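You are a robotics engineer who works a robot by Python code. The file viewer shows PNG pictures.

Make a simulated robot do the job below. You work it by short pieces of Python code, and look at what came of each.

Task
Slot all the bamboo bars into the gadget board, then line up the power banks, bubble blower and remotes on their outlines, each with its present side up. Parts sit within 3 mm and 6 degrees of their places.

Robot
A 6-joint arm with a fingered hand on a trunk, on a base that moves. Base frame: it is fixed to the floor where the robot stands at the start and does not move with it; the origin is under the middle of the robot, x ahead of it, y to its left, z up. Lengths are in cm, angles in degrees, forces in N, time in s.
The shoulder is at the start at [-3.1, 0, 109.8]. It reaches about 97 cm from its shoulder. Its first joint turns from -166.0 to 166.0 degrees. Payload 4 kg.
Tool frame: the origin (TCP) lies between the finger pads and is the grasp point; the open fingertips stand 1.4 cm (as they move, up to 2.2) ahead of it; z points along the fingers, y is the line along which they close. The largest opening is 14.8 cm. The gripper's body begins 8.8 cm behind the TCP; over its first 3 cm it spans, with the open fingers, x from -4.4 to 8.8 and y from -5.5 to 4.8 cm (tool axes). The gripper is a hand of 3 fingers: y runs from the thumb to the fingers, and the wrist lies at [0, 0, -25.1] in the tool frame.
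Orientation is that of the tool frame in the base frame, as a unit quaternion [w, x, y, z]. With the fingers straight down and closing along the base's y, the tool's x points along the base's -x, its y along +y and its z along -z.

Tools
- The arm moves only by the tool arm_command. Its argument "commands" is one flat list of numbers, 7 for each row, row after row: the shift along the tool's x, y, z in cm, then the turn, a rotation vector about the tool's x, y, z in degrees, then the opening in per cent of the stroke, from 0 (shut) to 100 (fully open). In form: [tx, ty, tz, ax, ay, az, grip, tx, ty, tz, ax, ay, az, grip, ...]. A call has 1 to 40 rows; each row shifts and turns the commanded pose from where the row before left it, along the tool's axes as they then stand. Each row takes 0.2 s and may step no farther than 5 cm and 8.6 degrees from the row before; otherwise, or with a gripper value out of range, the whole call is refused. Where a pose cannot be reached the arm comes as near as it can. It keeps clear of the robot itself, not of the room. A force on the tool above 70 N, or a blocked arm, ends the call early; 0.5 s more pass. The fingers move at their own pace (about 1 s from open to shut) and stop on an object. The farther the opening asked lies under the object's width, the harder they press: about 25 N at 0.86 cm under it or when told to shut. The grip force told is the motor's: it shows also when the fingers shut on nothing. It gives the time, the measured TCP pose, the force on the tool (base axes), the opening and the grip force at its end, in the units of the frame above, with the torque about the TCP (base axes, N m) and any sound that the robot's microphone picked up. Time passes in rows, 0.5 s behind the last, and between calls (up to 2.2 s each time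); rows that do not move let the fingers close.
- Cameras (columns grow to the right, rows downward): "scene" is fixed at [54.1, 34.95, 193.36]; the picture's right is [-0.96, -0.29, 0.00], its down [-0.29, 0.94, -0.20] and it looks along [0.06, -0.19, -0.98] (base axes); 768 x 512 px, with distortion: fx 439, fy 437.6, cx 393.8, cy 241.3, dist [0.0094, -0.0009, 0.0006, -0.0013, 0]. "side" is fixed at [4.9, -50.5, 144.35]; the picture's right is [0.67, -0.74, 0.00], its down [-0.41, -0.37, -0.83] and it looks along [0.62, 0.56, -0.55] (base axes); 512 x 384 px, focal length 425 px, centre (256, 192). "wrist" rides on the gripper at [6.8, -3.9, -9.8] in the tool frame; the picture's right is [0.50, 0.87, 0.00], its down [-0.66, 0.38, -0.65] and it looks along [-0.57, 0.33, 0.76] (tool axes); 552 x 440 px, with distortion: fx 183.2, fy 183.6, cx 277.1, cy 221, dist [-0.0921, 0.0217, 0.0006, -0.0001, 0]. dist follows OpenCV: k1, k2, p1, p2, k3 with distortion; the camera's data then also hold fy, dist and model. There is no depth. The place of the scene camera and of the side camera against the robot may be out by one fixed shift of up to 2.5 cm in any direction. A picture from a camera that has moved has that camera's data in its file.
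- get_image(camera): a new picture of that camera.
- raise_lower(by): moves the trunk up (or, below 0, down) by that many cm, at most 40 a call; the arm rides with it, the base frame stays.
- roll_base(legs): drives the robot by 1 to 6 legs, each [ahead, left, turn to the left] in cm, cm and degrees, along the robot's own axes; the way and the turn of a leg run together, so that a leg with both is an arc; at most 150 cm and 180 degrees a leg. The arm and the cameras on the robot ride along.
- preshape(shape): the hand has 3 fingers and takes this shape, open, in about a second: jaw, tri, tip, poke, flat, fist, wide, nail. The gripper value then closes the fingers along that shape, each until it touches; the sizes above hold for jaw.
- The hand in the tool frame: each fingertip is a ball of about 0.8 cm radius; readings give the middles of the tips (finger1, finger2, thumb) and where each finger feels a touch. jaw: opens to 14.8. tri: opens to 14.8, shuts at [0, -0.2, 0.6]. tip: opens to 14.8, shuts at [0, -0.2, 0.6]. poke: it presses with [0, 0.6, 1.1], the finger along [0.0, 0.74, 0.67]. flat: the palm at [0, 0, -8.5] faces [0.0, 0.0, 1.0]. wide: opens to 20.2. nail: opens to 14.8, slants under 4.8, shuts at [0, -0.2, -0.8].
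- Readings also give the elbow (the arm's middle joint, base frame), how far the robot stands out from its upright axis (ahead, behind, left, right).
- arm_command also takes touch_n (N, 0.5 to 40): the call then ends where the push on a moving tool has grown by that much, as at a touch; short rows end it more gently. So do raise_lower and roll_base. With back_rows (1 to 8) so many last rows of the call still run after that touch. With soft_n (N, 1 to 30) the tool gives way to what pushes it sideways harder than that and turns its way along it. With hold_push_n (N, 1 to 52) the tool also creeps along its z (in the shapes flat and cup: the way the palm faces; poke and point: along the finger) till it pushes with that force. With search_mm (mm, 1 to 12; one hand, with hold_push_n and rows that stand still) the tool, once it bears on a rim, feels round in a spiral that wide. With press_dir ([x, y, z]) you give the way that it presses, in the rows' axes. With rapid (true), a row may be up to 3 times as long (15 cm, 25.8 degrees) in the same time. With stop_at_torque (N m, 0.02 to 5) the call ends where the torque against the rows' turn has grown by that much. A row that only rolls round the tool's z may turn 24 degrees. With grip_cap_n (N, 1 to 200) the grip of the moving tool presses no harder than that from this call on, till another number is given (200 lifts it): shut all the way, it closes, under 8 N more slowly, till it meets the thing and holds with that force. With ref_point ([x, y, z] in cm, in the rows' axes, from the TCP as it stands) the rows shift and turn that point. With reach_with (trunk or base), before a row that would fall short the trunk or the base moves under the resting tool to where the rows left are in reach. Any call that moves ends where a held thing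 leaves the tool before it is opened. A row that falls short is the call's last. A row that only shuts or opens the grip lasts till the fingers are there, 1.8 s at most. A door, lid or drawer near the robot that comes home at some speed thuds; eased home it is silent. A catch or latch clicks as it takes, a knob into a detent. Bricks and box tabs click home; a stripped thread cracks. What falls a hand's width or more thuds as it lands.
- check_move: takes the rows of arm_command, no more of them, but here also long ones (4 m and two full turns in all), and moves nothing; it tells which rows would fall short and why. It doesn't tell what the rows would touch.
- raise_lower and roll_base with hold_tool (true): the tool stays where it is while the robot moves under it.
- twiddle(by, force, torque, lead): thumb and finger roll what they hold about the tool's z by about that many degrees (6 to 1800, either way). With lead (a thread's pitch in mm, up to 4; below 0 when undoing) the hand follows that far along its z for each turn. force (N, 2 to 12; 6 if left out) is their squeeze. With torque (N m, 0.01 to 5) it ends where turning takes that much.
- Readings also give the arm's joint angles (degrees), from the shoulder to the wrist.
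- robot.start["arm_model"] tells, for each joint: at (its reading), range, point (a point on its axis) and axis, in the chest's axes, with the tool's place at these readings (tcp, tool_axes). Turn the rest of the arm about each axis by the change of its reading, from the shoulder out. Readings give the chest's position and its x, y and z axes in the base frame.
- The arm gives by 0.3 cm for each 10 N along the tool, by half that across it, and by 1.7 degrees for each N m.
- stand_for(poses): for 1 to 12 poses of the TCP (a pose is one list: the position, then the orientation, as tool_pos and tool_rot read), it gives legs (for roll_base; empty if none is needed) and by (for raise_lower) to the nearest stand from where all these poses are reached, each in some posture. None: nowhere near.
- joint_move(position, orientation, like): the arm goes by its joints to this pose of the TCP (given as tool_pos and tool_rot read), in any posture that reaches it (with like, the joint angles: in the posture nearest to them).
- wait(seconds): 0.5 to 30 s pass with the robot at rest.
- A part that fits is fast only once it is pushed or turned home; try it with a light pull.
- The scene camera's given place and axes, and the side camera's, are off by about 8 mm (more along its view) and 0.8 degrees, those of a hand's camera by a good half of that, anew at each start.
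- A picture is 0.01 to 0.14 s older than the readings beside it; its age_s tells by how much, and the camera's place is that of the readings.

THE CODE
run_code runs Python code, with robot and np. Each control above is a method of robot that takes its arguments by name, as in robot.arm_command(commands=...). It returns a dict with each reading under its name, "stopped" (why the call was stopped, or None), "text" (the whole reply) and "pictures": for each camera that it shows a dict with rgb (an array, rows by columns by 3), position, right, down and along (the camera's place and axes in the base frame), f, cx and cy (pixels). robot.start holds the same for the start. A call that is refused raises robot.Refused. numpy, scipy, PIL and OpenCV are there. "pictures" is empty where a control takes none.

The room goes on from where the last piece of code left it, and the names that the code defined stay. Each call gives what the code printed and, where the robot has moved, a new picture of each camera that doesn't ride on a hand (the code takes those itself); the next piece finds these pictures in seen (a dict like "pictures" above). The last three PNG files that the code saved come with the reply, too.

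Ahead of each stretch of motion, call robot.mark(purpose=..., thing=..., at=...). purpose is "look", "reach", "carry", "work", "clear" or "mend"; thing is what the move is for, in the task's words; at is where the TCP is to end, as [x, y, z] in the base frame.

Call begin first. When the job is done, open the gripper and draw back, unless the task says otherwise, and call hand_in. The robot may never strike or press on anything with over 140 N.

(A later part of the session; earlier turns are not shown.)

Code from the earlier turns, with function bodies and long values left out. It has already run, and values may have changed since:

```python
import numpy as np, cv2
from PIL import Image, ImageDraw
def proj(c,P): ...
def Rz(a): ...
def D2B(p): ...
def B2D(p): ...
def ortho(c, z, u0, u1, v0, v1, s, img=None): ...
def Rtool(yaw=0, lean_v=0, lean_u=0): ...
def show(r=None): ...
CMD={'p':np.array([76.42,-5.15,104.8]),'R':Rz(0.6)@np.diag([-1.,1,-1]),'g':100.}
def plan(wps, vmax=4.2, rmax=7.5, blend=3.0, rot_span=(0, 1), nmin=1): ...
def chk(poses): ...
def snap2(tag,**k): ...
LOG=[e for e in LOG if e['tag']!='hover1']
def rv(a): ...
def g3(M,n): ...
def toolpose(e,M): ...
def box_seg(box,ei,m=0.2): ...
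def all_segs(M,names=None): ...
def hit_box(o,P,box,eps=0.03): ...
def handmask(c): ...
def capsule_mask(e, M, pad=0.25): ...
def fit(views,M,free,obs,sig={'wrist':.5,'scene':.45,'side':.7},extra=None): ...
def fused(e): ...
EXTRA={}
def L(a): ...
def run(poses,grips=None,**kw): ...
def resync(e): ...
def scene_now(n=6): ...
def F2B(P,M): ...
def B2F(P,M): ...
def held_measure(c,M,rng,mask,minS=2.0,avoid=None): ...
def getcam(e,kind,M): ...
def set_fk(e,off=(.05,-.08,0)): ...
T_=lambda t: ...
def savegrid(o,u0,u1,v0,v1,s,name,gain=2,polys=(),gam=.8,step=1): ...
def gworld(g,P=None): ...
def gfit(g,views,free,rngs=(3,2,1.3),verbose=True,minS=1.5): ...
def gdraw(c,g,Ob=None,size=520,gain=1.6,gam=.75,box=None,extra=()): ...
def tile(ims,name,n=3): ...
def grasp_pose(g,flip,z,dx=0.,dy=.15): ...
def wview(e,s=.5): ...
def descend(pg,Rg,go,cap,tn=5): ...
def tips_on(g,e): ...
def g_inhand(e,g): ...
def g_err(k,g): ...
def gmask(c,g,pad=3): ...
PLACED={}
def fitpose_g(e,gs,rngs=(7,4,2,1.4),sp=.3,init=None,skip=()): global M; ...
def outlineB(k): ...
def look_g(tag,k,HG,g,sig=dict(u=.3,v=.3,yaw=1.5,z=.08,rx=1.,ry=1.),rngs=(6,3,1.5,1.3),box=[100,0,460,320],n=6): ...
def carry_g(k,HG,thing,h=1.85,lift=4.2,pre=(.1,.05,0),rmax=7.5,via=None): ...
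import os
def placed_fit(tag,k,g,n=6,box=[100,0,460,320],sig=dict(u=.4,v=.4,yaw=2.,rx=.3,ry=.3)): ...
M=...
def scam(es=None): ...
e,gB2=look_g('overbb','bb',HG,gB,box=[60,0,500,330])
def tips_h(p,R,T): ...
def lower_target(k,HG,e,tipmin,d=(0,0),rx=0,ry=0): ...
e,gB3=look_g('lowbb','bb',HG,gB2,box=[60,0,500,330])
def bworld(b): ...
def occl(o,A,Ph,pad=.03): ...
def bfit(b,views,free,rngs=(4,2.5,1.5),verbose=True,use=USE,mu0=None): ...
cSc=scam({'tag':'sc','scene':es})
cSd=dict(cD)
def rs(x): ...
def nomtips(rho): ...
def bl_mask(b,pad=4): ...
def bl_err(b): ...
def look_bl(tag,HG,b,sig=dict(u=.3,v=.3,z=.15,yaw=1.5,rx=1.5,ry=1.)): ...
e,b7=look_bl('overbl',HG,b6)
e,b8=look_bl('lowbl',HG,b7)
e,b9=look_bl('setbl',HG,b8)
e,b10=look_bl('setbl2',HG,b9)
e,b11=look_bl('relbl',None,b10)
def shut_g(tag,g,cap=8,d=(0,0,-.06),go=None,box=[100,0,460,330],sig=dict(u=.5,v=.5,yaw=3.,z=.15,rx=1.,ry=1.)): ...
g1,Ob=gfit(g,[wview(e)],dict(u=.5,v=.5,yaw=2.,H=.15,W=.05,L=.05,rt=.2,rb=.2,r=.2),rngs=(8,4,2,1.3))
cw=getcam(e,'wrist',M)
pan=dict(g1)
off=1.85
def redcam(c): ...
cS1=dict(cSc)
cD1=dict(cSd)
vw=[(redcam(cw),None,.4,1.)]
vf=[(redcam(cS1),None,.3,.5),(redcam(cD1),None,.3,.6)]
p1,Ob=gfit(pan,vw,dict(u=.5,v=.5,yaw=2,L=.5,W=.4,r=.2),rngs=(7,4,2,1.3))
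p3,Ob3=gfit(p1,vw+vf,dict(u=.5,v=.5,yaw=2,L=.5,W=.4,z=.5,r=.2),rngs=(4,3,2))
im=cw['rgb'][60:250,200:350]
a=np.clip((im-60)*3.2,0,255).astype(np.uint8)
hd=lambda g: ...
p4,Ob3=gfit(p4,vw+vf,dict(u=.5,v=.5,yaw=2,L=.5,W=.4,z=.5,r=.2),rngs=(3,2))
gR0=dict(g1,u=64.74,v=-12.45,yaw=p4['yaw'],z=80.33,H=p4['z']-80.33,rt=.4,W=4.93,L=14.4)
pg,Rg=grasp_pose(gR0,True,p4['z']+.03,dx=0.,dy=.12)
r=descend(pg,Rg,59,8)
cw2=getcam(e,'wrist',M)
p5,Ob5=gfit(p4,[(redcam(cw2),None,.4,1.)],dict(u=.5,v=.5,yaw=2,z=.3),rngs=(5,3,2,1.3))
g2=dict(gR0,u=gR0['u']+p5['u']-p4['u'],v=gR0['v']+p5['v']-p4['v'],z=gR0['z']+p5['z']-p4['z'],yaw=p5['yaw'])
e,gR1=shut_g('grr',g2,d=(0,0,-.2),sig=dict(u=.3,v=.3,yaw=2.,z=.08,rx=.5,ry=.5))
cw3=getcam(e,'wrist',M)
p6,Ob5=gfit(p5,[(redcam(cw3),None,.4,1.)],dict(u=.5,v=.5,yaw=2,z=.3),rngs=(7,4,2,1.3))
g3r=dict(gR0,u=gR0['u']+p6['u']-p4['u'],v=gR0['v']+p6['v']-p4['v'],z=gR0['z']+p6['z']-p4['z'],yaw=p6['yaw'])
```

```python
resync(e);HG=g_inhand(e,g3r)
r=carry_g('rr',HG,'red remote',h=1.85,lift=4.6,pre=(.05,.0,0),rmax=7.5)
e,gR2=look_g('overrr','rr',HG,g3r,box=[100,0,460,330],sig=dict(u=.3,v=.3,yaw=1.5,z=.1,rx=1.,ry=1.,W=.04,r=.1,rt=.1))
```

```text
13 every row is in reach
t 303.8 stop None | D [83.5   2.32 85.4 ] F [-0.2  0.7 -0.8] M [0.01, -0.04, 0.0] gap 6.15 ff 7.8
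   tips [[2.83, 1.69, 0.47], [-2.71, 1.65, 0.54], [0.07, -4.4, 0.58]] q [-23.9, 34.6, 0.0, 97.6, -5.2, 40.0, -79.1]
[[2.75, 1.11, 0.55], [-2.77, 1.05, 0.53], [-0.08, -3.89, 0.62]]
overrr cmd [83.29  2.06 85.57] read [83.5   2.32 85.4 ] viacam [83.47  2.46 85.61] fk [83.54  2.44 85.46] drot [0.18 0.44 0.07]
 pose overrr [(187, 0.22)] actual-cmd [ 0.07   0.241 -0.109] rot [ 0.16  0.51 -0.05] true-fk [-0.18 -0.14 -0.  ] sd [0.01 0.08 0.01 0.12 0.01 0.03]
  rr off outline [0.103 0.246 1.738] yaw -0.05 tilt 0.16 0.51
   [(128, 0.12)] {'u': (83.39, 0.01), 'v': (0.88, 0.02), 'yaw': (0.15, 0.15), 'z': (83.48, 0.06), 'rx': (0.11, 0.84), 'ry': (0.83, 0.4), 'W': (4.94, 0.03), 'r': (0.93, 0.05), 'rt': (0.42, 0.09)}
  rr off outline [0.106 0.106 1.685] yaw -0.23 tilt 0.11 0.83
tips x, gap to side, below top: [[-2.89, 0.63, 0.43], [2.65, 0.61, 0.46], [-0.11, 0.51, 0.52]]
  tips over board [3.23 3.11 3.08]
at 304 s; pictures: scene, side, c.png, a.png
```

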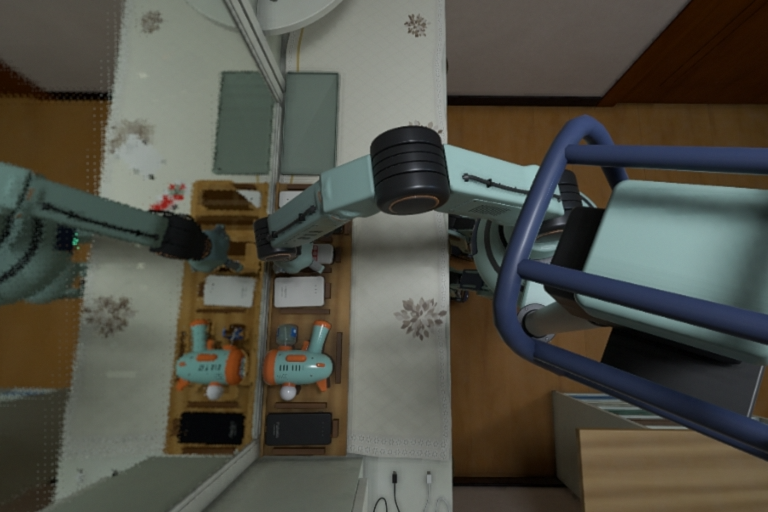

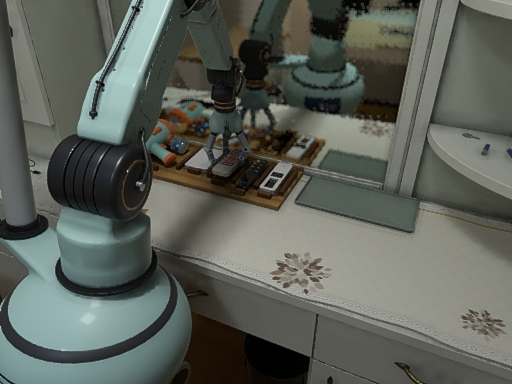

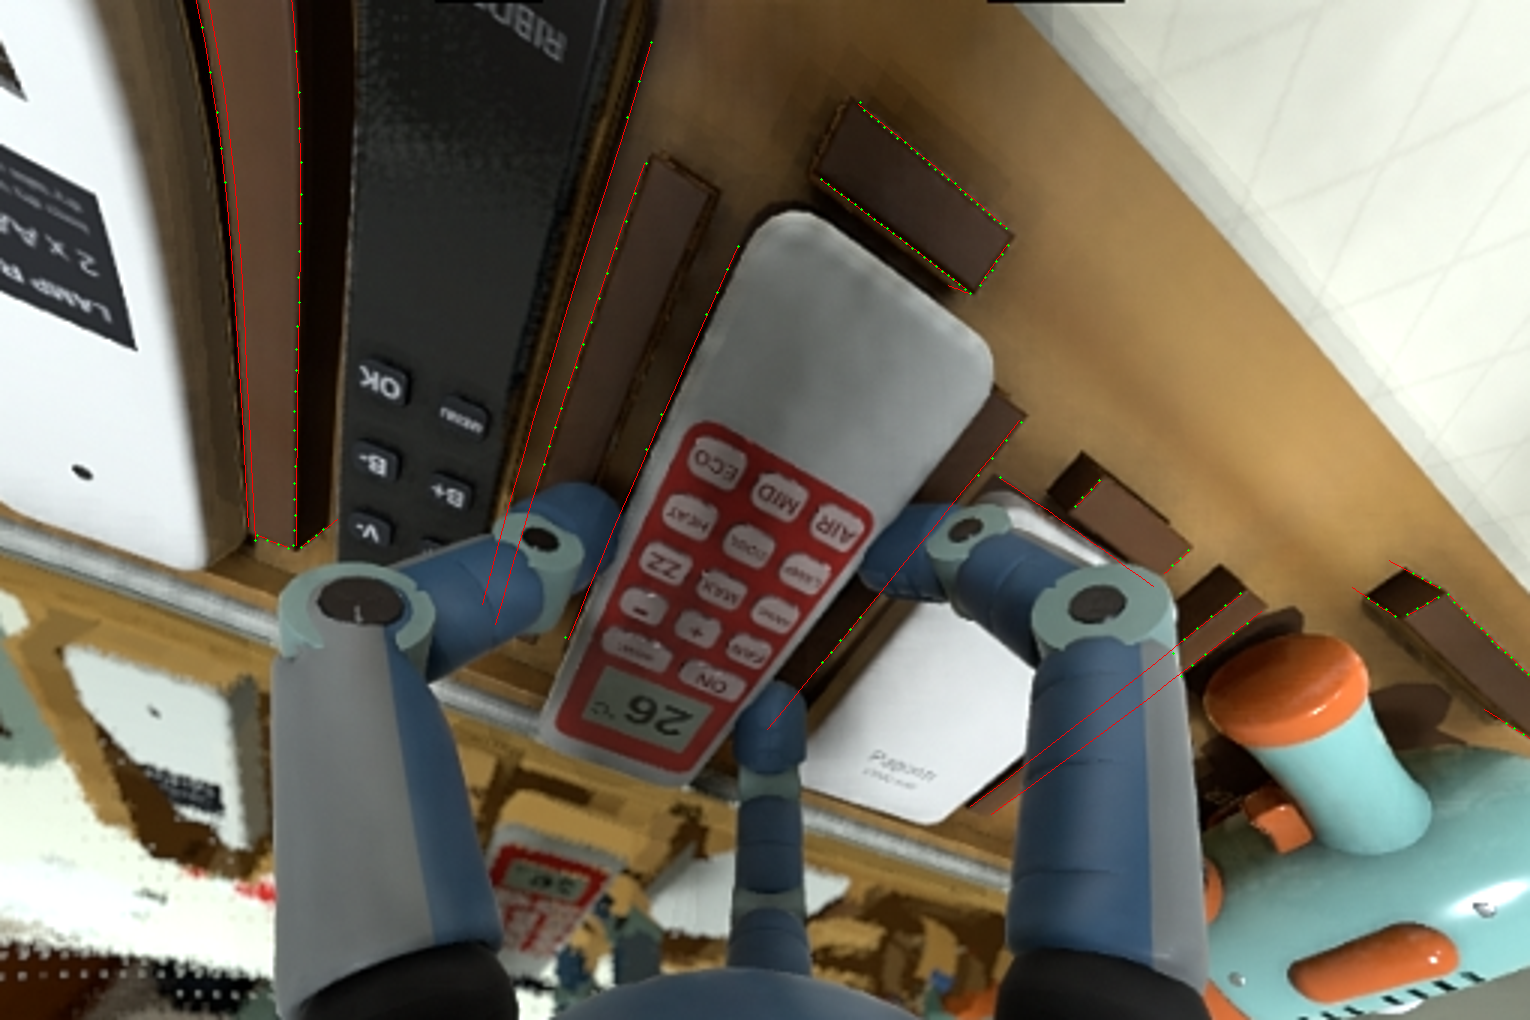

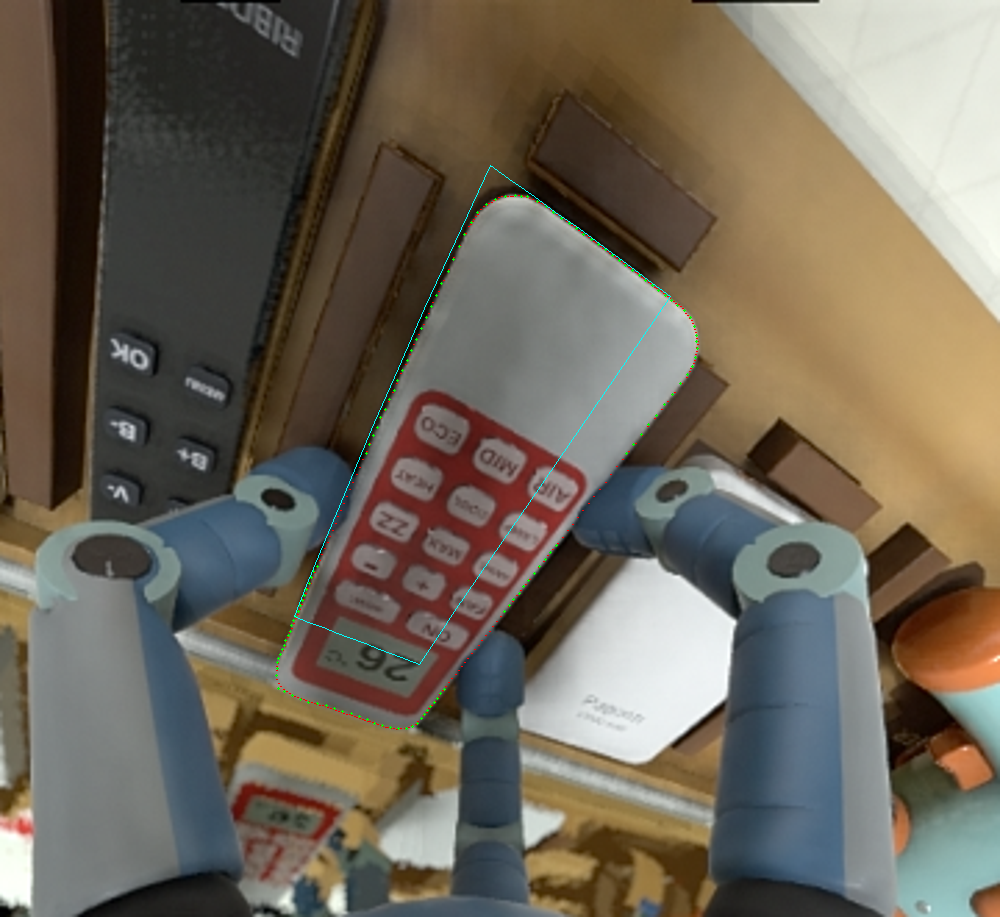

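```python
resync(e);HG=g_inhand(e,gR2)
gp=lower_target('rr',HG,e,2.4,d=(0,.05),rx=gR2['rx']-.1,ry=gR2['ry']-.5)
ps=plan([(gp[0]+[0,0,.35],gp[1]),gp],vmax=.4,blend=.2,nmin=3);ps+=[ps[-1]]
r=run(ps,0,grip_cap_n=4.5);show();print(r.get('touch'))
e,gR3=look_g('lowrr','rr',HG,gR2,box=[100,0,460,330]);os.remove('c.png')
pa,Ra=toolpose(e,M);print('nominal tips',np.round(tips_h(pa,Ra,nomtips(4.8)),2))
```

```text
bottom 1.02 tips [2.4  2.41 2.4 ] move [-0.13 -0.05 -0.67] [-0.1  -0.5   0.23]
t 304.9 stop None | D [83.39  2.13 85.  ] F [0.6 0.2 0.3] M [0.0, 0.0, -0.06] gap 6.2 ff 4.4
   tips [[2.83, 1.64, 0.48], [-2.71, 1.72, 0.43], [0.07, -4.4, 0.58]] q [-23.9, 34.8, 0.0, 98.6, -6.2, 38.4, -78.2]
[[2.89, 1.14, 0.53], [-2.78, 1.09, 0.52], [0.07, -3.88, 0.59]]
lowrr cmd [83.23  2.25 84.79] read [83.39  2.13 85.  ] viacam [83.17  2.21 84.93] fk [83.34  2.23 84.84] drot [-0.23 -0.34 -0.23]
 pose lowrr [(152, 0.22)] actual-cmd [-0.047 -0.21   0.059] rot [-0.3   0.04 -0.27] true-fk [-0.16 -0.19  0.01] sd [0.01 0.08 0.01 0.13 0.01 0.03]
  rr off outline [-0.057 -0.17   1.086] yaw -0.28 tilt -0.29 0.38
   [(130, 0.14)] {'u': (83.24, 0.01), 'v': (0.6, 0.02), 'yaw': (0.39, 0.15), 'z': (82.9, 0.04), 'rx': (-0.53, 0.85), 'ry': (-0.39, 0.37)}
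  rr off outline [-0.053 -0.178  1.11 ] yaw 0.00 tilt -0.53 -0.39
tips x, gap to side, below top: [[-2.86, 0.6, 0.41], [2.68, 0.67, 0.4], [-0.11, 0.5, 0.56]]
  tips over board [2.57 2.62 2.5 ]
nominal tips [2.45 2.45 2.48]
at 305 s; pictures: scene, side, a.png
```

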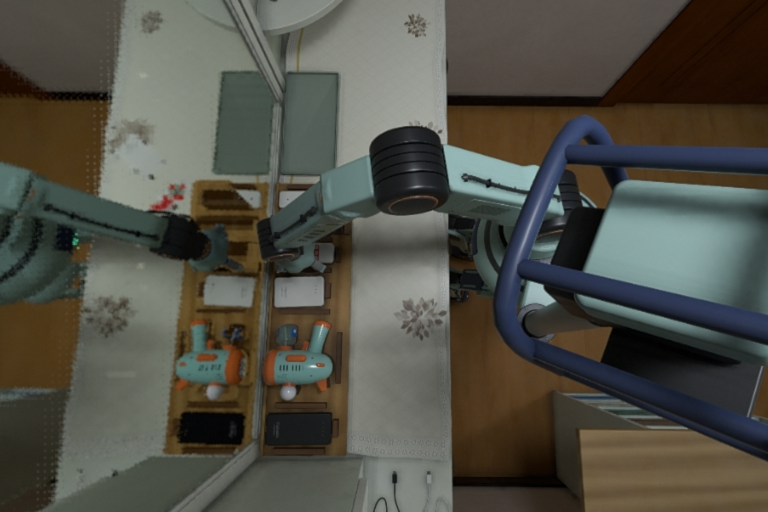

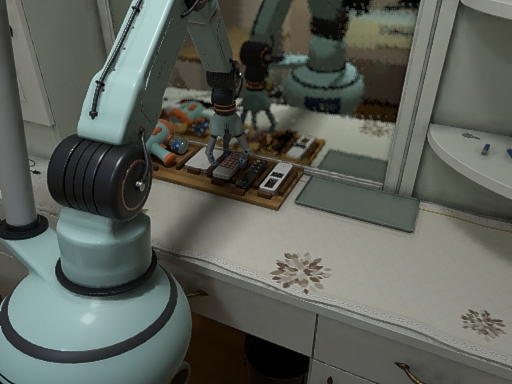

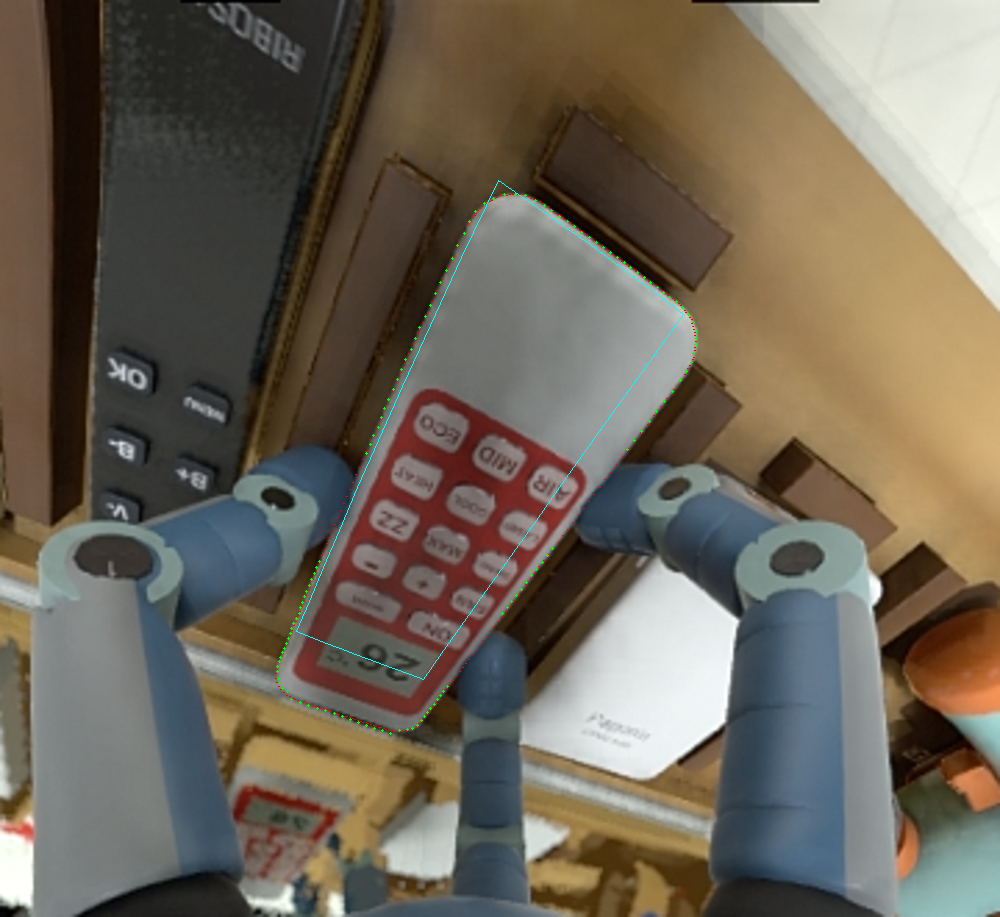

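```python
p=CMD['p']+D2B([.06,.21,-.02]);R=CMD['R']
r=run([((p+CMD['p'])/2,R),(p,R)],0);show()
e,gR4=look_g('lowrr2','rr',HG,gR3,box=[100,0,460,330]);os.remove('c.png');os.remove('a.png')
pa,Ra=toolpose(e,M);print('nominal tips',np.round(tips_h(pa,Ra,nomtips(4.8)),2))
```

```text
t 305.6 stop None | D [83.3   2.27 84.9 ] F [ 0.5  0.8 -1.3] M [0.01, 0.0, -0.01] gap 6.19 ff 4.6
   tips [[2.91, 1.68, 0.58], [-2.9, 1.68, 0.49], [0.07, -4.4, 0.58]] q [-24.0, 34.8, 0.0, 98.6, -6.3, 38.4, -78.0]
lowrr2 cmd [83.29  2.46 84.77] read [83.3   2.27 84.9 ] viacam [83.33  2.32 84.8 ] fk [83.34  2.3  84.85] drot [-0.24 -0.23 -0.  ]
 pose lowrr2 [(160, 0.27)] actual-cmd [-0.15  -0.282  0.074] rot [-0.34  0.01 -0.29] true-fk [-0.2  -0.12 -0.  ] sd [0.01 0.09 0.01 0.13 0.01 0.03]
  rr off outline [-0.098 -0.033  1.083] yaw -0.29 tilt -0.33 0.34
   [(129, 0.14)] {'u': (83.19, 0.01), 'v': (0.75, 0.02), 'yaw': (0.48, 0.14), 'z': (82.84, 0.03), 'rx': (-0.39, 0.82), 'ry': (-0.11, 0.34)}
  rr off outline [-0.101 -0.024  1.048] yaw 0.09 tilt -0.39 -0.11
tips x, gap to side, below top: [[-2.94, 0.63, 0.48], [2.87, 0.61, 0.4], [-0.11, 0.52, 0.49]]
  tips over board [2.47 2.56 2.5 ]
nominal tips [2.44 2.45 2.48]
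at 306 s; pictures: scene, side
```

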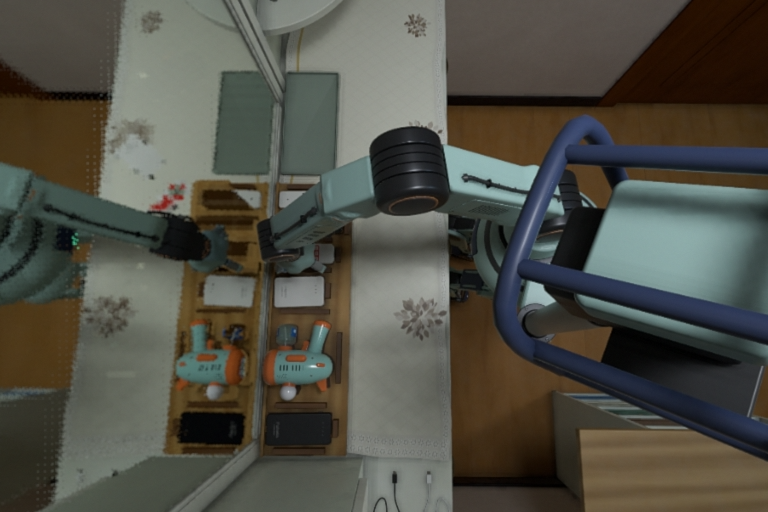

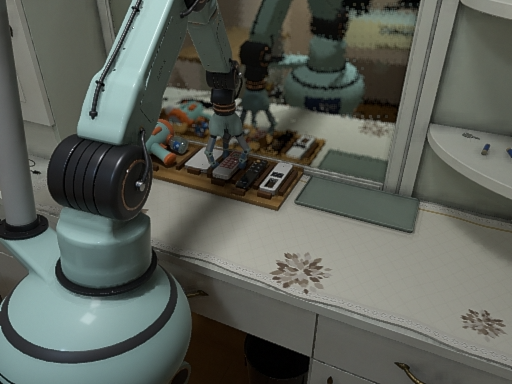

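```python
p=CMD['p']+D2B([.1,.06,0]);R=CMD['R']
robot.mark(purpose='clear',thing='red remote',at=L(p))
r=run([(p,R)]*5,[0,0,57,57,57]);show();print(r.get('touch'))
e,gP=placed_fit('relrr','rr',gR4,box=[100,0,460,330],sig=dict(u=.4,v=.4,yaw=2.,rx=.3,ry=.3,z=.1))
PLACED['rr']=gP
c,mk,s_,rs_=wview(e);mk=mk|gmask(c,gP)
for k in ('br','wb'):
    gs,Ob_=gfit(PLACED[k],[(c,mk,.5,1.)],dict(u=.3,v=.3,yaw=1.),rngs=(4,2,1.3));g_err(k,gs)
gdraw(c,gs,Ob_[0],size=1000,box=[260,140,440,300],gain=1.,extra=[outlineB('wb')]).save('b.png')
```

```text
t 307.3 stop None | D [83.3   2.27 84.93] F [0.6 0.6 1. ] M [0.01, 0.0, -0.05] gap 8.41 ff 0.2
   tips [[4.28, 2.51, 0.59], [-4.27, 2.51, 0.59], [-0.01, -5.06, 0.54]] q [-24.1, 34.8, 0.0, 98.6, -6.3, 38.5, -78.0]
None
relrr cmd [83.39  2.52 84.77] read [83.3   2.27 84.93] viacam [83.32  2.31 84.82] fk [83.28  2.39 84.86] drot [-0.24 -0.23 -0.12]
 pose relrr [(167, 0.27)] actual-cmd [-0.253 -0.331  0.1  ] rot [-0.38 -0.01 -0.29] true-fk [-0.14 -0.2   0.02] sd [0.01 0.08 0.01 0.12 0.01 0.03]
   [(152, 0.12)] {'u': (83.19, 0.01), 'v': (0.73, 0.01), 'yaw': (0.5, 0.15), 'rx': (-0.0, 0.3), 'ry': (0.06, 0.25), 'z': (81.67, 0.03)}
  rr off outline [-0.099 -0.049 -0.125] yaw 0.11 tilt -0.00 0.06
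   [(70, 0.37)] {'u': (82.61, 0.17), 'v': (-6.42, 0.01), 'yaw': (0.97, 0.15)}
  br off outline [0.253 0.003 0.079] yaw 0.58 tilt 0.00 -0.09
   [(46, 0.05)] {'u': (84.21, 0.04), 'v': (10.07, 0.02), 'yaw': (-177.74, 0.36)}
  wb off outline [-0.171  0.117  0.   ] yaw 1.88 tilt -0.42 0.44
at 307 s; pictures: scene, side, a.png, b.png
```

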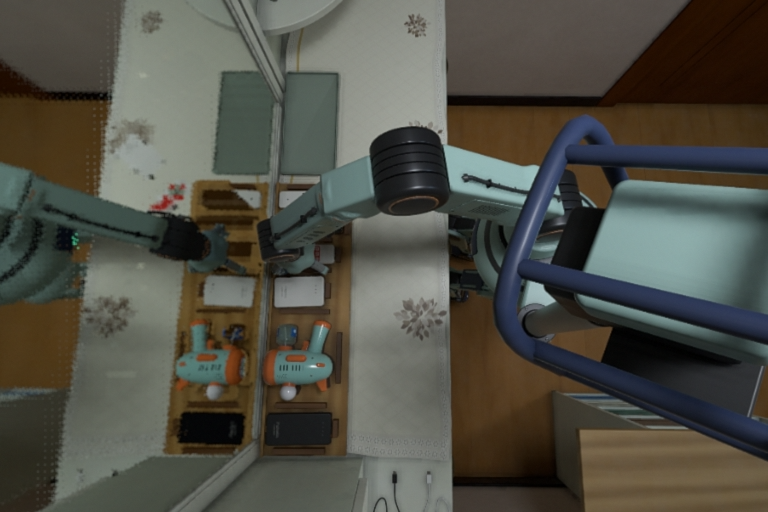

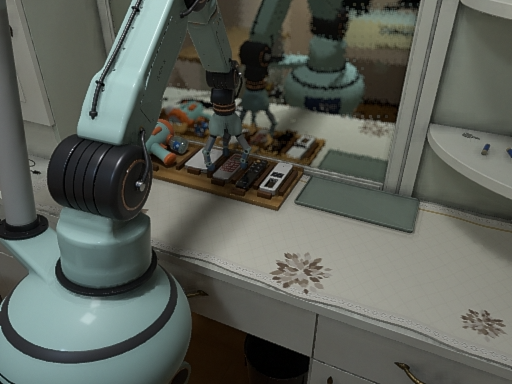

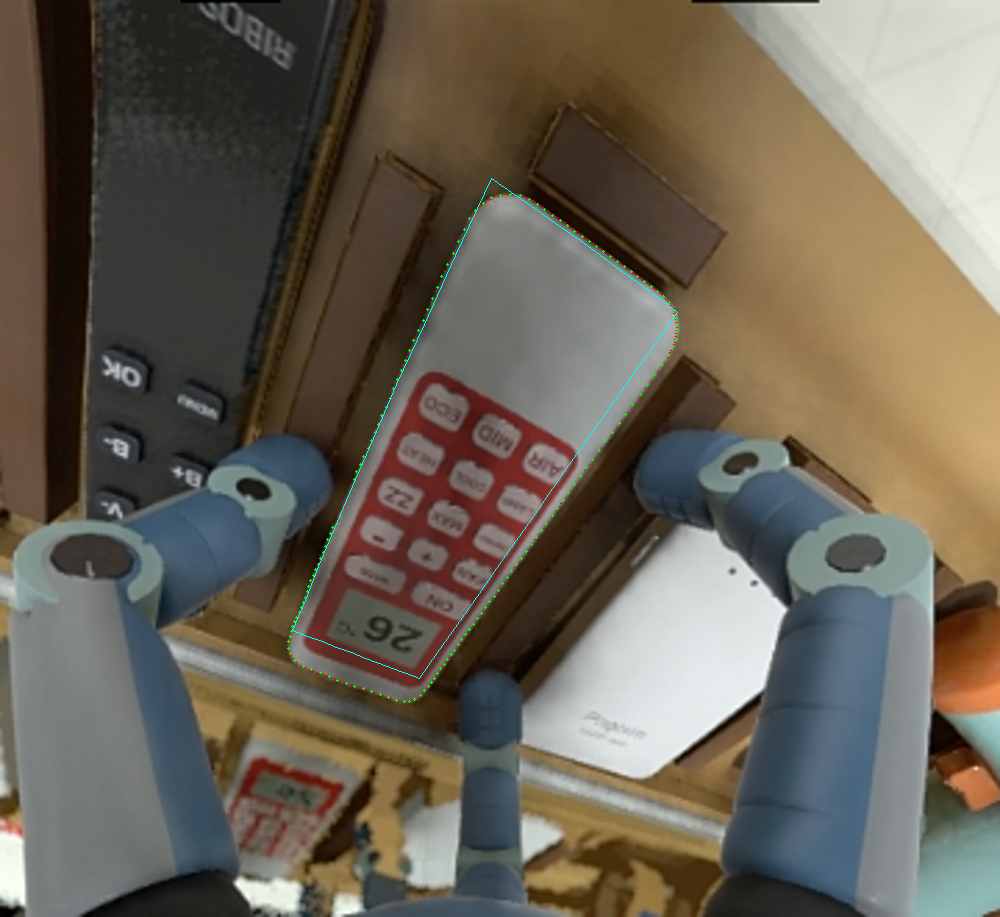

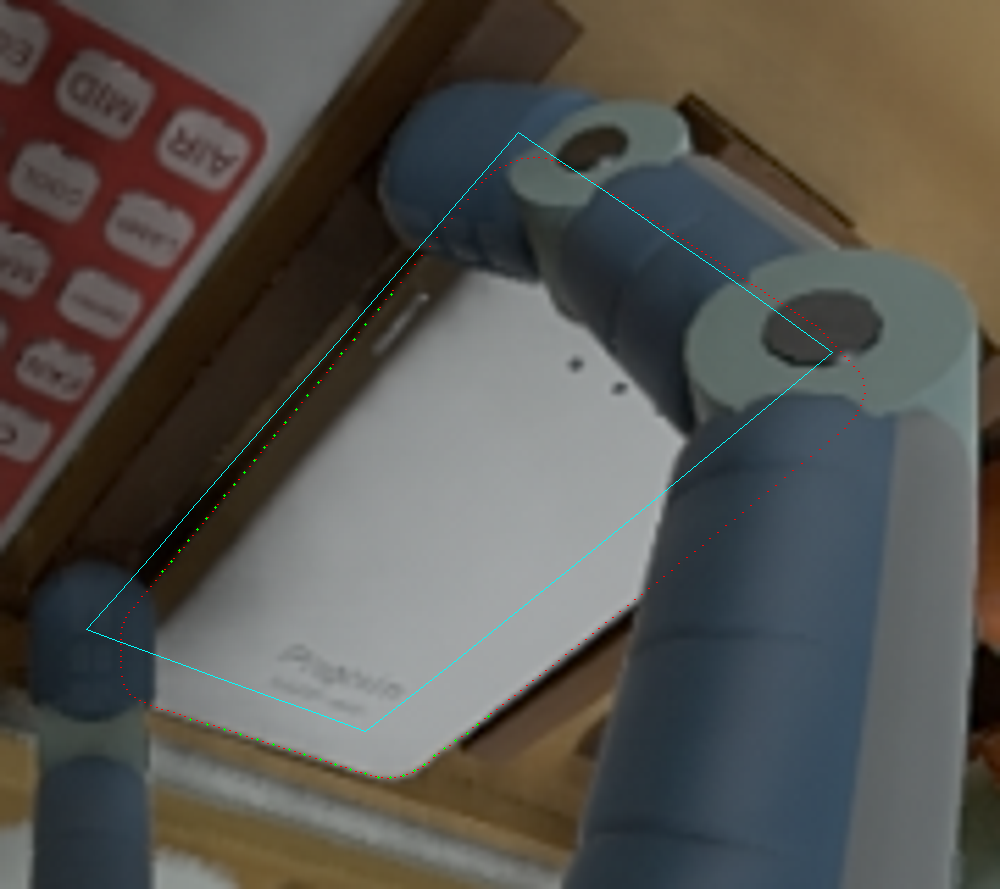

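```python
import io,contextlib
tags=[x['tag'] for x in LOG]
start={'wb':'nud4','bb':'relbb','wr':'relwr','br':'relbr','rr':'relrr'}
# what was in hand in each picture
inh={'overbb':gB2,'lowbb':gB3,'overbl':bl_mask(b7),'lowbl':bl_mask(b8),'setbl':bl_mask(b9),'setbl2':bl_mask(b10)}
VT=['nud4','relbb','relbl','relwr','relbr','relrr']
ALL=dict(PLACED);order_=['wb','bb','bl','wr','br','rr'];st_={'wb':'nud4','bb':'relbb','bl':'relbl','wr':'relwr','br':'relbr','rr':'relrr'}
VV={}
for t in VT:
    x=T_(t);pres=[k for k in order_ if tags.index(st_[k])<=tags.index(t)]
    PLACED.clear();PLACED.update({k:ALL[k] for k in pres})
    dp=B2D(g3(M,t+'_p')-fused(x)[0])
    O=fitpose_g(x,[],rngs=(3,1.5,1.3),init=dp);VV[t]=(x,pres)
PLACED.clear();PLACED.update(ALL)
def views_for(k):
    V=[];T=[]
    for t,(x,pres) in VV.items():
        if k not in pres: continue
        c,mk,s_,rs_=wview(x)
        d=np.linalg.norm(D2B([ALL[k]['u'],ALL[k]['v'],82])-c['position'])
        if d>27: continue
        for k2 in pres:
            if k2!=k: mk=mk|(ALL[k2]['maskf'](c) if k2=='bl' else gmask(c,ALL[k2],1))
        V.append((c,mk,.5,1.));T.append(t)
    return V,T
FIN={}
for k in ('wb','bb','wr','br','rr'):
    V,T=views_for(k);g=dict(ALL[k]);g['H']+=g['z']-M['zb'];g.update(z=M['zb'],rx=0,ry=0);print(k,T)
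    FIN[k],Ob=gfit(g,V,dict(u=.3,v=.3,yaw=1.,H=.1,W=.03,L=.04),rngs=(2.5,1.5,1.3));g_err(k,FIN[k])
```

```text
pose nud4 [(364, 0.35)] actual-cmd [ 0.091 -0.057 -0.077] rot [-0.28  0.25 -0.34] true-fk [-0.22 -0.23  0.01] sd [0.01 0.05 0.01 0.08 0.01 0.02]
 pose relbb [(204, 0.37)] actual-cmd [ 0.054  0.14  -0.031] rot [-0.06  0.19 -0.21] true-fk [-0.27 -0.18  0.05] sd [0.01 0.05 0.01 0.12 0.02 0.02]
 pose relbl [(83, 0.17)] actual-cmd [0.011 0.147 0.007] rot [-0.05  0.05 -0.02] true-fk [-0.28 -0.18 -0.08] sd [0.02 0.12 0.02 0.16 0.02 0.05]
 pose relwr [(272, 0.24)] actual-cmd [ 0.063 -0.072  0.162] rot [ 0.05  0.05 -0.14] true-fk [-0.02 -0.09  0.03] sd [0.01 0.06 0.01 0.08 0.02 0.04]
 pose relbr [(256, 0.24)] actual-cmd [0.056 0.023 0.063] rot [ 0.01 -0.38  0.14] true-fk [-0.07 -0.2   0.05] sd [0.01 0.05 0.01 0.08 0.01 0.04]
 pose relrr [(163, 0.26)] actual-cmd [-0.252 -0.332  0.099] rot [-0.38 -0.   -0.29] true-fk [-0.14 -0.2   0.02] sd [0.01 0.08 0.01 0.12 0.01 0.03]
wb ['nud4', 'relbl', 'relbr', 'relrr']
   [(145, 0.29), (33, 0.2), (43, 0.27), (45, 0.24)] {'u': (84.3, 0.01), 'v': (10.1, 0.01), 'yaw': (-177.62, 0.16), 'H': (1.61, 0.02), 'W': (7.26, 0.02), 'L': (12.08, 0.02)}
  wb off outline [-0.08   0.147  0.   ] yaw 2.00 tilt 0.00 0.00
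bb ['relbb', 'relbl']
   [(175, 0.22), (41, 0.86)] {'u': (82.71, 0.02), 'v': (42.14, 0.01), 'yaw': (-178.74, 0.13), 'H': (1.62, 0.03), 'W': (6.83, 0.02), 'L': (15.15, 0.03)}
  bb off outline [0.05  0.025 0.   ] yaw 0.88 tilt 0.00 0.00
wr ['relwr', 'relbr', 'relrr']
   [(161, 0.2), (105, 0.11), (78, 0.16)] {'u': (83.08, 0.01), 'v': (-13.41, 0.01), 'yaw': (1.08, 0.08), 'H': (2.03, 0.02), 'W': (4.4, 0.01), 'L': (14.85, 0.03)}
  wr off outline [-0.078 -0.072  0.   ] yaw 0.70 tilt 0.00 0.00
br ['relbr', 'relrr']
   [(139, 0.39), (78, 0.3)] {'u': (82.44, 0.03), 'v': (-6.37, 0.01), 'yaw': (1.02, 0.12), 'H': (1.75, 0.02), 'W': (3.77, 0.02), 'L': (16.36, 0.04)}
  br off outline [0.084 0.045 0.   ] yaw 0.63 tilt 0.00 0.00
rr ['relrr']
   [(152, 0.11)] {'u': (83.19, 0.02), 'v': (0.73, 0.01), 'yaw': (0.49, 0.15), 'H': (1.78, 0.04), 'W': (4.94, 0.02), 'L': (14.4, 0.04)}
  rr off outline [-0.099 -0.046  0.   ] yaw 0.11 tilt 0.00 0.00
at 307 s; pictures: none, as the robot has not moved
```

```python
def occ_by_gadgets(c,P,pres):
    o=np.array(c['position']);m=np.zeros(len(P),bool)
    for k in pres:
        if k=='bl':
            for W in bworld(b11).values(): m|=occl(o,P,W,.15)
        else: m|=occl(o,P,gworld(FIN[k])[::2],.15)
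    return m
def bar_check(name,tagsv,verbose=True):
    Lb=11.92 if name[0]=='s' or name=='f0' else 3.76;yaw=0 if name[0]=='s' else 90
    cs=EXTRA['Z'+name][0].copy();M2=dict(M);M2['HL']=Lb;M2['Hyaw0']=yaw;F={};sig=(.1,.15,.15,6,1.5,1.5)
    for i,a in enumerate('xyz'): M2['H'+a]=cs[i];M2['Hr'+a]=0.;F['H'+a]=(cs[i],sig[i]);F['Hr'+a]=(0.,sig[3+i])
    for rng in (2.,1.4):
        OO=[];VS=[]
        for t in tagsv:
            x,pres=VV[t];c=getcam(x,'wrist',M)
            if np.linalg.norm(F2B(cs,M)-c['position'])>24: continue
            mask=capsule_mask(x,M,.1)|handmask(c);O=[];oD=B2F(c['position'],M)
            for o in held_measure(c,M2,rng,mask):
                S=all_segs(M2,{o[0]})[o[0]];P=S[0]+o[1][:,None]*(S[1]-S[0]);k=P[:,2]>M['zb']+.15;k&=~occ_by_gadgets(c,F2B(P,M),pres)
                for n2,b in EXTRA.items():
                    if n2!='Z'+name: k&=~hit_box(oD,P,b)[0]
                if k.sum()>1: O.append((o[0],)+tuple(x_[k] for x_ in o[1:]))
            if O: OO.append(O);VS.append((x,'wrist'))
        if not VS: print(name,'no view');return
        M2,st,s_=fit(VS,M2,F,OO)
    top=g3(M2,'H')+Rz(yaw)@rv(g3(M2,'Hr'))@np.array([0,0,1.03])-(cs+[0,0,1.03])
    print(name,[(v[0]['tag'],n) for v,n in zip(VS,st)],'top off',np.round(top,2),'rpy',np.round(g3(M2,'Hr'),1),'sd',np.round([s_['Hr'+a] for a in 'xyz'],1))
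for n in ['s0','s1','s2','s3','s4','s5','s6','f0','f1','f2','f3','f4','f5']: bar_check(n,VT)
```

```text
s0 [('relbb', (52, 0.14))] top off [-0.01  0.02 -0.03] rpy [-1.1 -0.   0.1] sd [2.6 1.2 0.4]
s1 [('relbb', (77, 0.16)), ('relbl', (33, 0.34))] top off [ 0.03 -0.01  0.02] rpy [ 2.7  0.5 -0.5] sd [1.6 0.3 0.3]
s2 [('nud4', (84, 0.29)), ('relbl', (63, 0.14)), ('relrr', (14, 0.1))] top off [-0.02  0.01 -0.01] rpy [ 1.5 -0.1  0.1] sd [0.9 0.2 0.2]
s3 [('nud4', (47, 0.29)), ('relbr', (33, 0.1)), ('relrr', (49, 0.42))] top off [ 0.01  0.02 -0.  ] rpy [-1.6 -0.1 -0.3] sd [1.4 0.3 0.2]
s4 [('nud4', (39, 0.16)), ('relwr', (39, 0.14)), ('relbr', (41, 0.57)), ('relrr', (25, 0.11))] top off [ 0.04  0.   -0.02] rpy [ 0.8 -0.1 -0.1] sd [0.7 0.2 0.1]
s5 [('relwr', (49, 0.64)), ('relbr', (43, 0.22)), ('relrr', (80, 0.2))] top off [0.   0.01 0.01] rpy [-0.2  0.2 -0.2] sd [1.1 0.2 0.1]
s6 [('relwr', (27, 0.06)), ('relbr', (84, 0.16))] top off [ 0.01 -0.02 -0.02] rpy [ 1.  -0.  -0.2] sd [1.2 0.4 0.2]
f0 [('nud4', (80, 0.32)), ('relbb', (83, 0.84)), ('relbl', (28, 0.12))] top off [-0.03 -0.02 -0.  ] rpy [-0.9 -0.1 -0.1] sd [0.8 0.2 0.1]
f1 [('relbb', (30, 0.26)), ('relbl', (29, 0.09))] top off [ 0.02  0.02 -0.02] rpy [ 1.  -0.1  0. ] sd [1.2 1.2 0.3]
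f2 [('nud4', (85, 0.28)), ('relbr', (22, 0.22)), ('relrr', (3, 0.23))] top off [ 0.03 -0.07  0.13] rpy [ 0.5 -1.  -0.3] sd [1.3 1.3 0.4]
f3 [('relwr', (30, 0.08)), ('relbr', (47, 0.18)), ('relrr', (45, 0.18))] top off [ 0.02  0.02 -0.01] rpy [1.3 0.1 0.1] sd [1.  1.2 0.2]
f4 [('relwr', (54, 0.22)), ('relbr', (61, 0.21))] top off [-0.01  0.02 -0.05] rpy [-0.2 -0.3 -0.4] sd [0.9 0.9 0.3]
f5 [('relwr', (62, 0.18))] top off [-0.    0.02 -0.02] rpy [0.1 0.1 0.5] sd [1.5 1.4 0.4]
at 307 s; pictures: none, as the robot has not moved
```

```python
PLK=dict(PLACED)
for t,pres in [('overwr',['wb','bb','bl']),('lowwr',['wb','bb','bl']),('overbr',['wb','bb','bl','wr']),('overrr',['wb','bb','bl','wr','br']),('hovrr',['wb','bb','bl','wr','br']),('hovwr',['wb','bb','bl'])]:
    x=T_(t)
    if t.startswith('hov'):
        dp=B2D(g3(M,t+'_p')-fused(x)[0]);O=fitpose_g(x,[],rngs=(4,2,1.3),init=dp)
    VV[t]=(x,pres)
ims=[]
cs=EXTRA['Zf2'][0]
for t in ['nud4','overrr','overbr','overwr','hovrr','hovwr']:
    x=VV[t][0];c=getcam(x,'wrist',M);q=proj(c,F2B(cs,M));d=np.linalg.norm(F2B(cs,M)-c['position']);h=int(183*3.2/d)+4;box=[int(q[0])-h,int(q[1])-h,int(q[0])+h,int(q[1])+h];s=600/(2*h)
    im=Image.fromarray(np.clip(255*(np.clip(c['rgb']*2.2,0,255)/255)**.8,0,255).astype(np.uint8)).crop(box).resize((600,600),Image.BICUBIC);dd=ImageDraw.Draw(im)
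    for ei in range(12):
        A,Bp=box_seg(EXTRA['Zf2'],ei);P=np.linspace(A,Bp,14);P=P[P[:,2]>M['zb']]
        if len(P): 
            for p_ in (proj(c,F2B(P,M))-box[:2]+.5)*s-.5: dd.ellipse([p_[0]-1,p_[1]-1,p_[0]+1,p_[1]+1],fill=(0,255,255))
    dd.text((5,5),t,fill=(255,255,0));ims.append(im)
tile(ims,'a.png',3)
bar_check('f2',['relwr','overwr','lowwr','overbr','relbr','hovrr'])
bar_check('f2',['nud4'])
bar_check('f3',['relwr','overwr','lowwr','overbr','relbr','hovrr'])
```

```text
pose hovrr [(69, 0.35)] actual-cmd [ 0.045 -0.16   0.161] rot [-0.14  0.17  0.33] true-fk [ 0.01 -0.19  0.06] sd [0.04 0.1  0.04 0.15 0.05 0.12]
 pose hovwr [(42, 0.12)] actual-cmd [-0.024  0.044 -0.082] rot [ 0.17 -0.05 -0.27] true-fk [-0.16 -0.16  0.07] sd [0.05 0.13 0.08 0.23 0.07 0.16]
f2 [('overbr', (25, 0.18)), ('relbr', (23, 0.16))] top off [0.1  0.06 0.1 ] rpy [1.6 0.2 0.7] sd [1.4 1.4 0.4]
f2 [('nud4', (54, 0.13))] top off [ 0.02  0.01 -0.12] rpy [ 2.2  0.4 -0.1] sd [1.8 1.4 0.5]
f3 [('relwr', (30, 0.05)), ('overwr', (30, 0.06)), ('lowwr', (30, 0.05)), ('overbr', (47, 0.12)), ('relbr', (48, 0.15)), ('hovrr', (14, 0.16))] top off [ 0.01 -0.01  0.  ] rpy [ 0.4 -0.2 -0.1] sd [0.6 1.1 0.2]
at 307 s; pictures: a.png
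```

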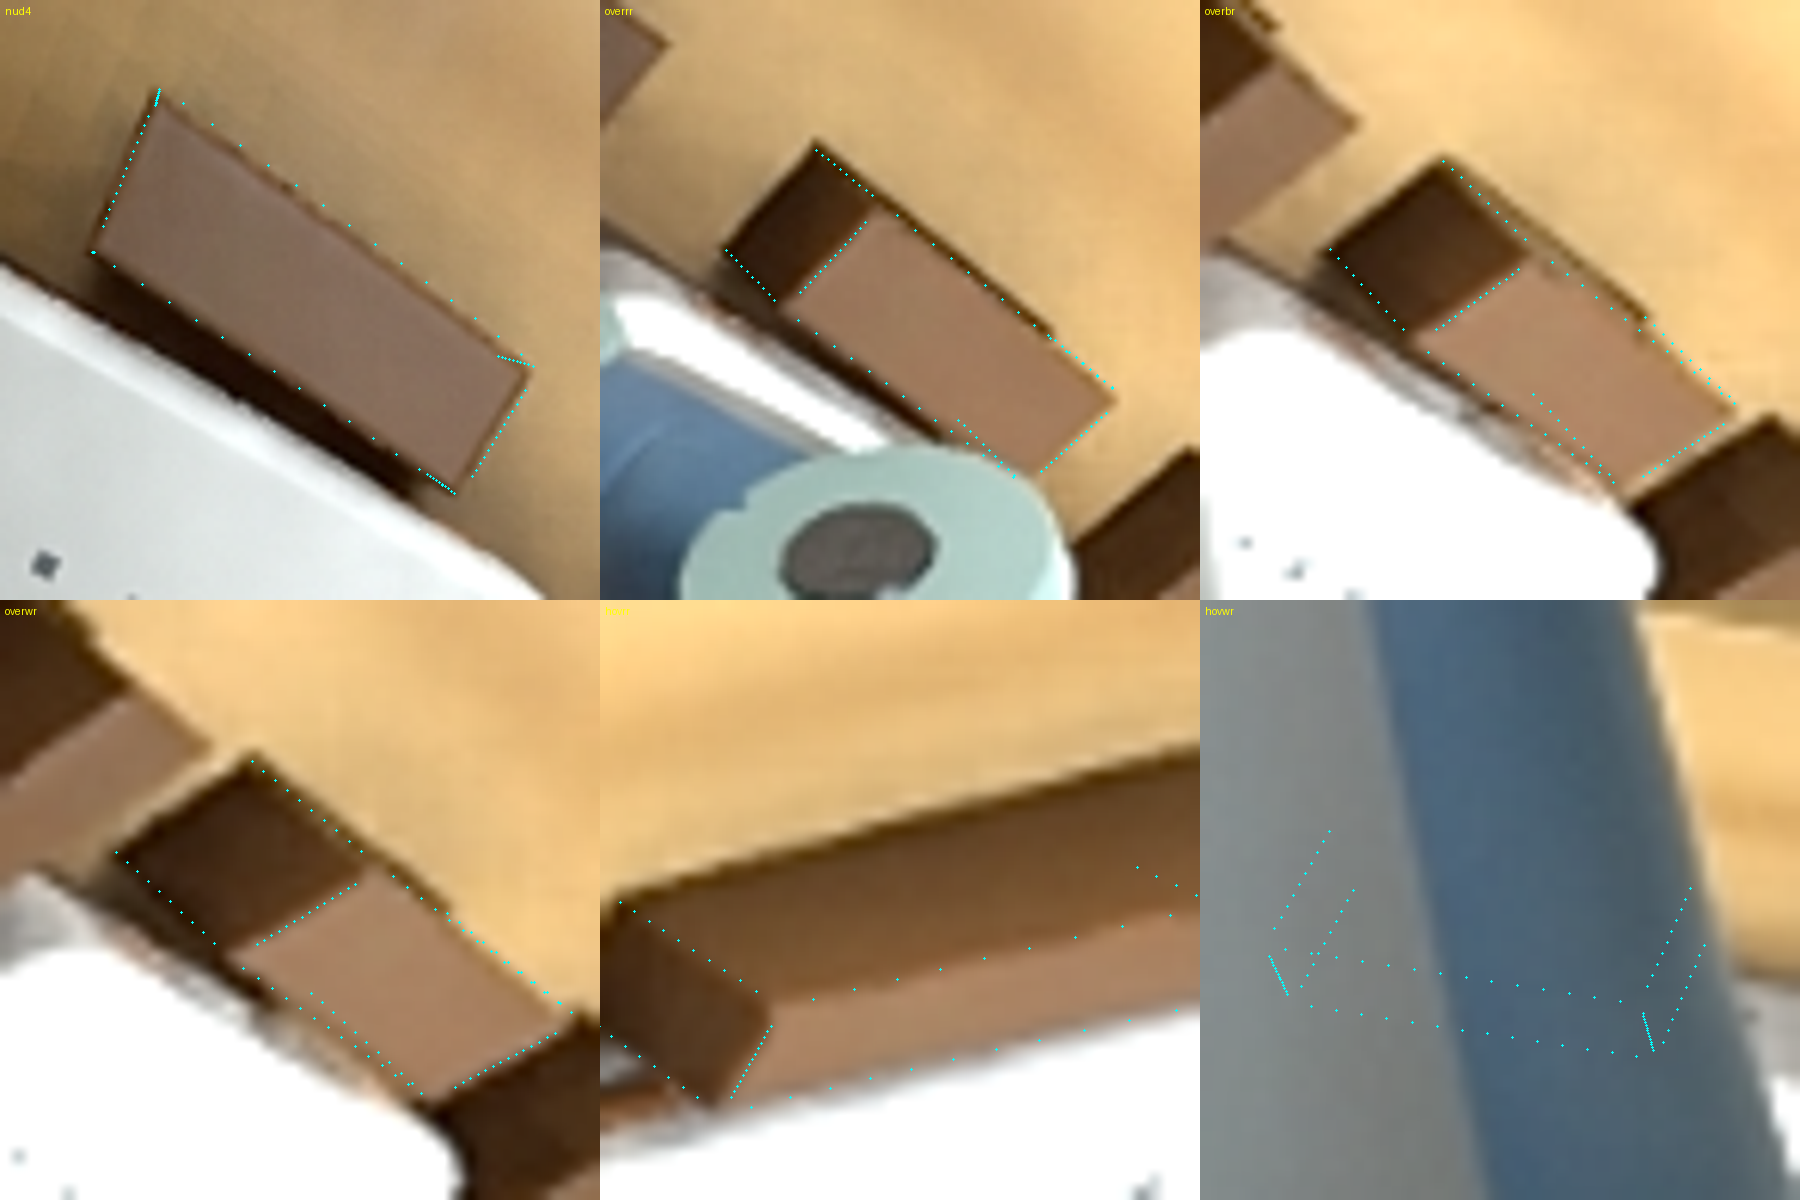

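```python
resync(e);c0=CMD['p'].copy();R=CMD['R']
pe=D2B([64,-3,97.]);ps=plan([(c0+[0,0,5],R),(pe,Rtool(yaw=0))],blend=2.5,vmax=4.0);ps+=[ps[-1]]
print(len(ps),chk(ps))
robot.mark(purpose='clear',thing='gadget board',at=L(pe))
r=run(ps,[57,57]+[100]*(len(ps)-2));show()
es2={'tag':'sc','scene':scene_now(8)};c=scam(es2)
for k in ('wb','bb','wr','br','rr'):
    gs,Ob_=gfit(FIN[k],[(c,np.zeros(c['rgb'].shape[:2],bool),.3,1.)],dict(u=.5,v=.5,yaw=2.),rngs=(2,1.5,1.3),verbose=False);g_err(k,gs)
bs,Ob_=bfit(b11,[(c,None,.3,.5)],dict(u=.5,v=.5,yaw=2,rx=.3,ry=.3),rngs=(3,2.4),verbose=False);bl_err(bs)
o=ortho(c,83.0,68,94,-22,52,22);savegrid(o,68,94,-22,52,22,'a.png',gain=1.6,step=5)
s0_=LOG[0]['scene']['rgb'];s1_=es2['scene']['rgb']
tile([Image.fromarray(np.clip(x*1.4,0,255).astype(np.uint8)).crop((180,0,480,512)).resize((600,1024),Image.BICUBIC) for x in (np.asarray(s0_,float),s1_)],'b.png',2)
```

```text
10 every row is in reach
t 309.5 stop None | D [64.02 -3.1  96.83] F [ 0.8 -0.9  0.1] M [0.01, 0.01, 0.01] gap 14.81 ff 0.0
   tips [[7.14, 4.17, 0.59], [-7.07, 4.13, 0.56], [-0.02, -8.21, 0.59]] q [-19.7, -1.2, 0.0, 134.0, -4.3, 38.6, -83.9]
  wb off outline [-0.048  0.193  0.   ] yaw 2.40 tilt 0.00 0.00
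  bb off outline [-0.127 -0.07   0.   ] yaw 0.53 tilt 0.00 0.00
  wr off outline [-0.001 -0.195  0.   ] yaw 0.89 tilt 0.00 0.00
  br off outline [-0.028  0.061  0.   ] yaw 0.78 tilt 0.00 0.00
  rr off outline [-0.04  -0.075  0.   ] yaw 0.30 tilt 0.00 0.00
  blower off [-0.013 -0.028  0.23 ] mid-point off [ 0.003 -0.026] yaw 0.32 rx 15.37 ry 1.42
at 310 s; pictures: scene, side, a.png, b.png
```

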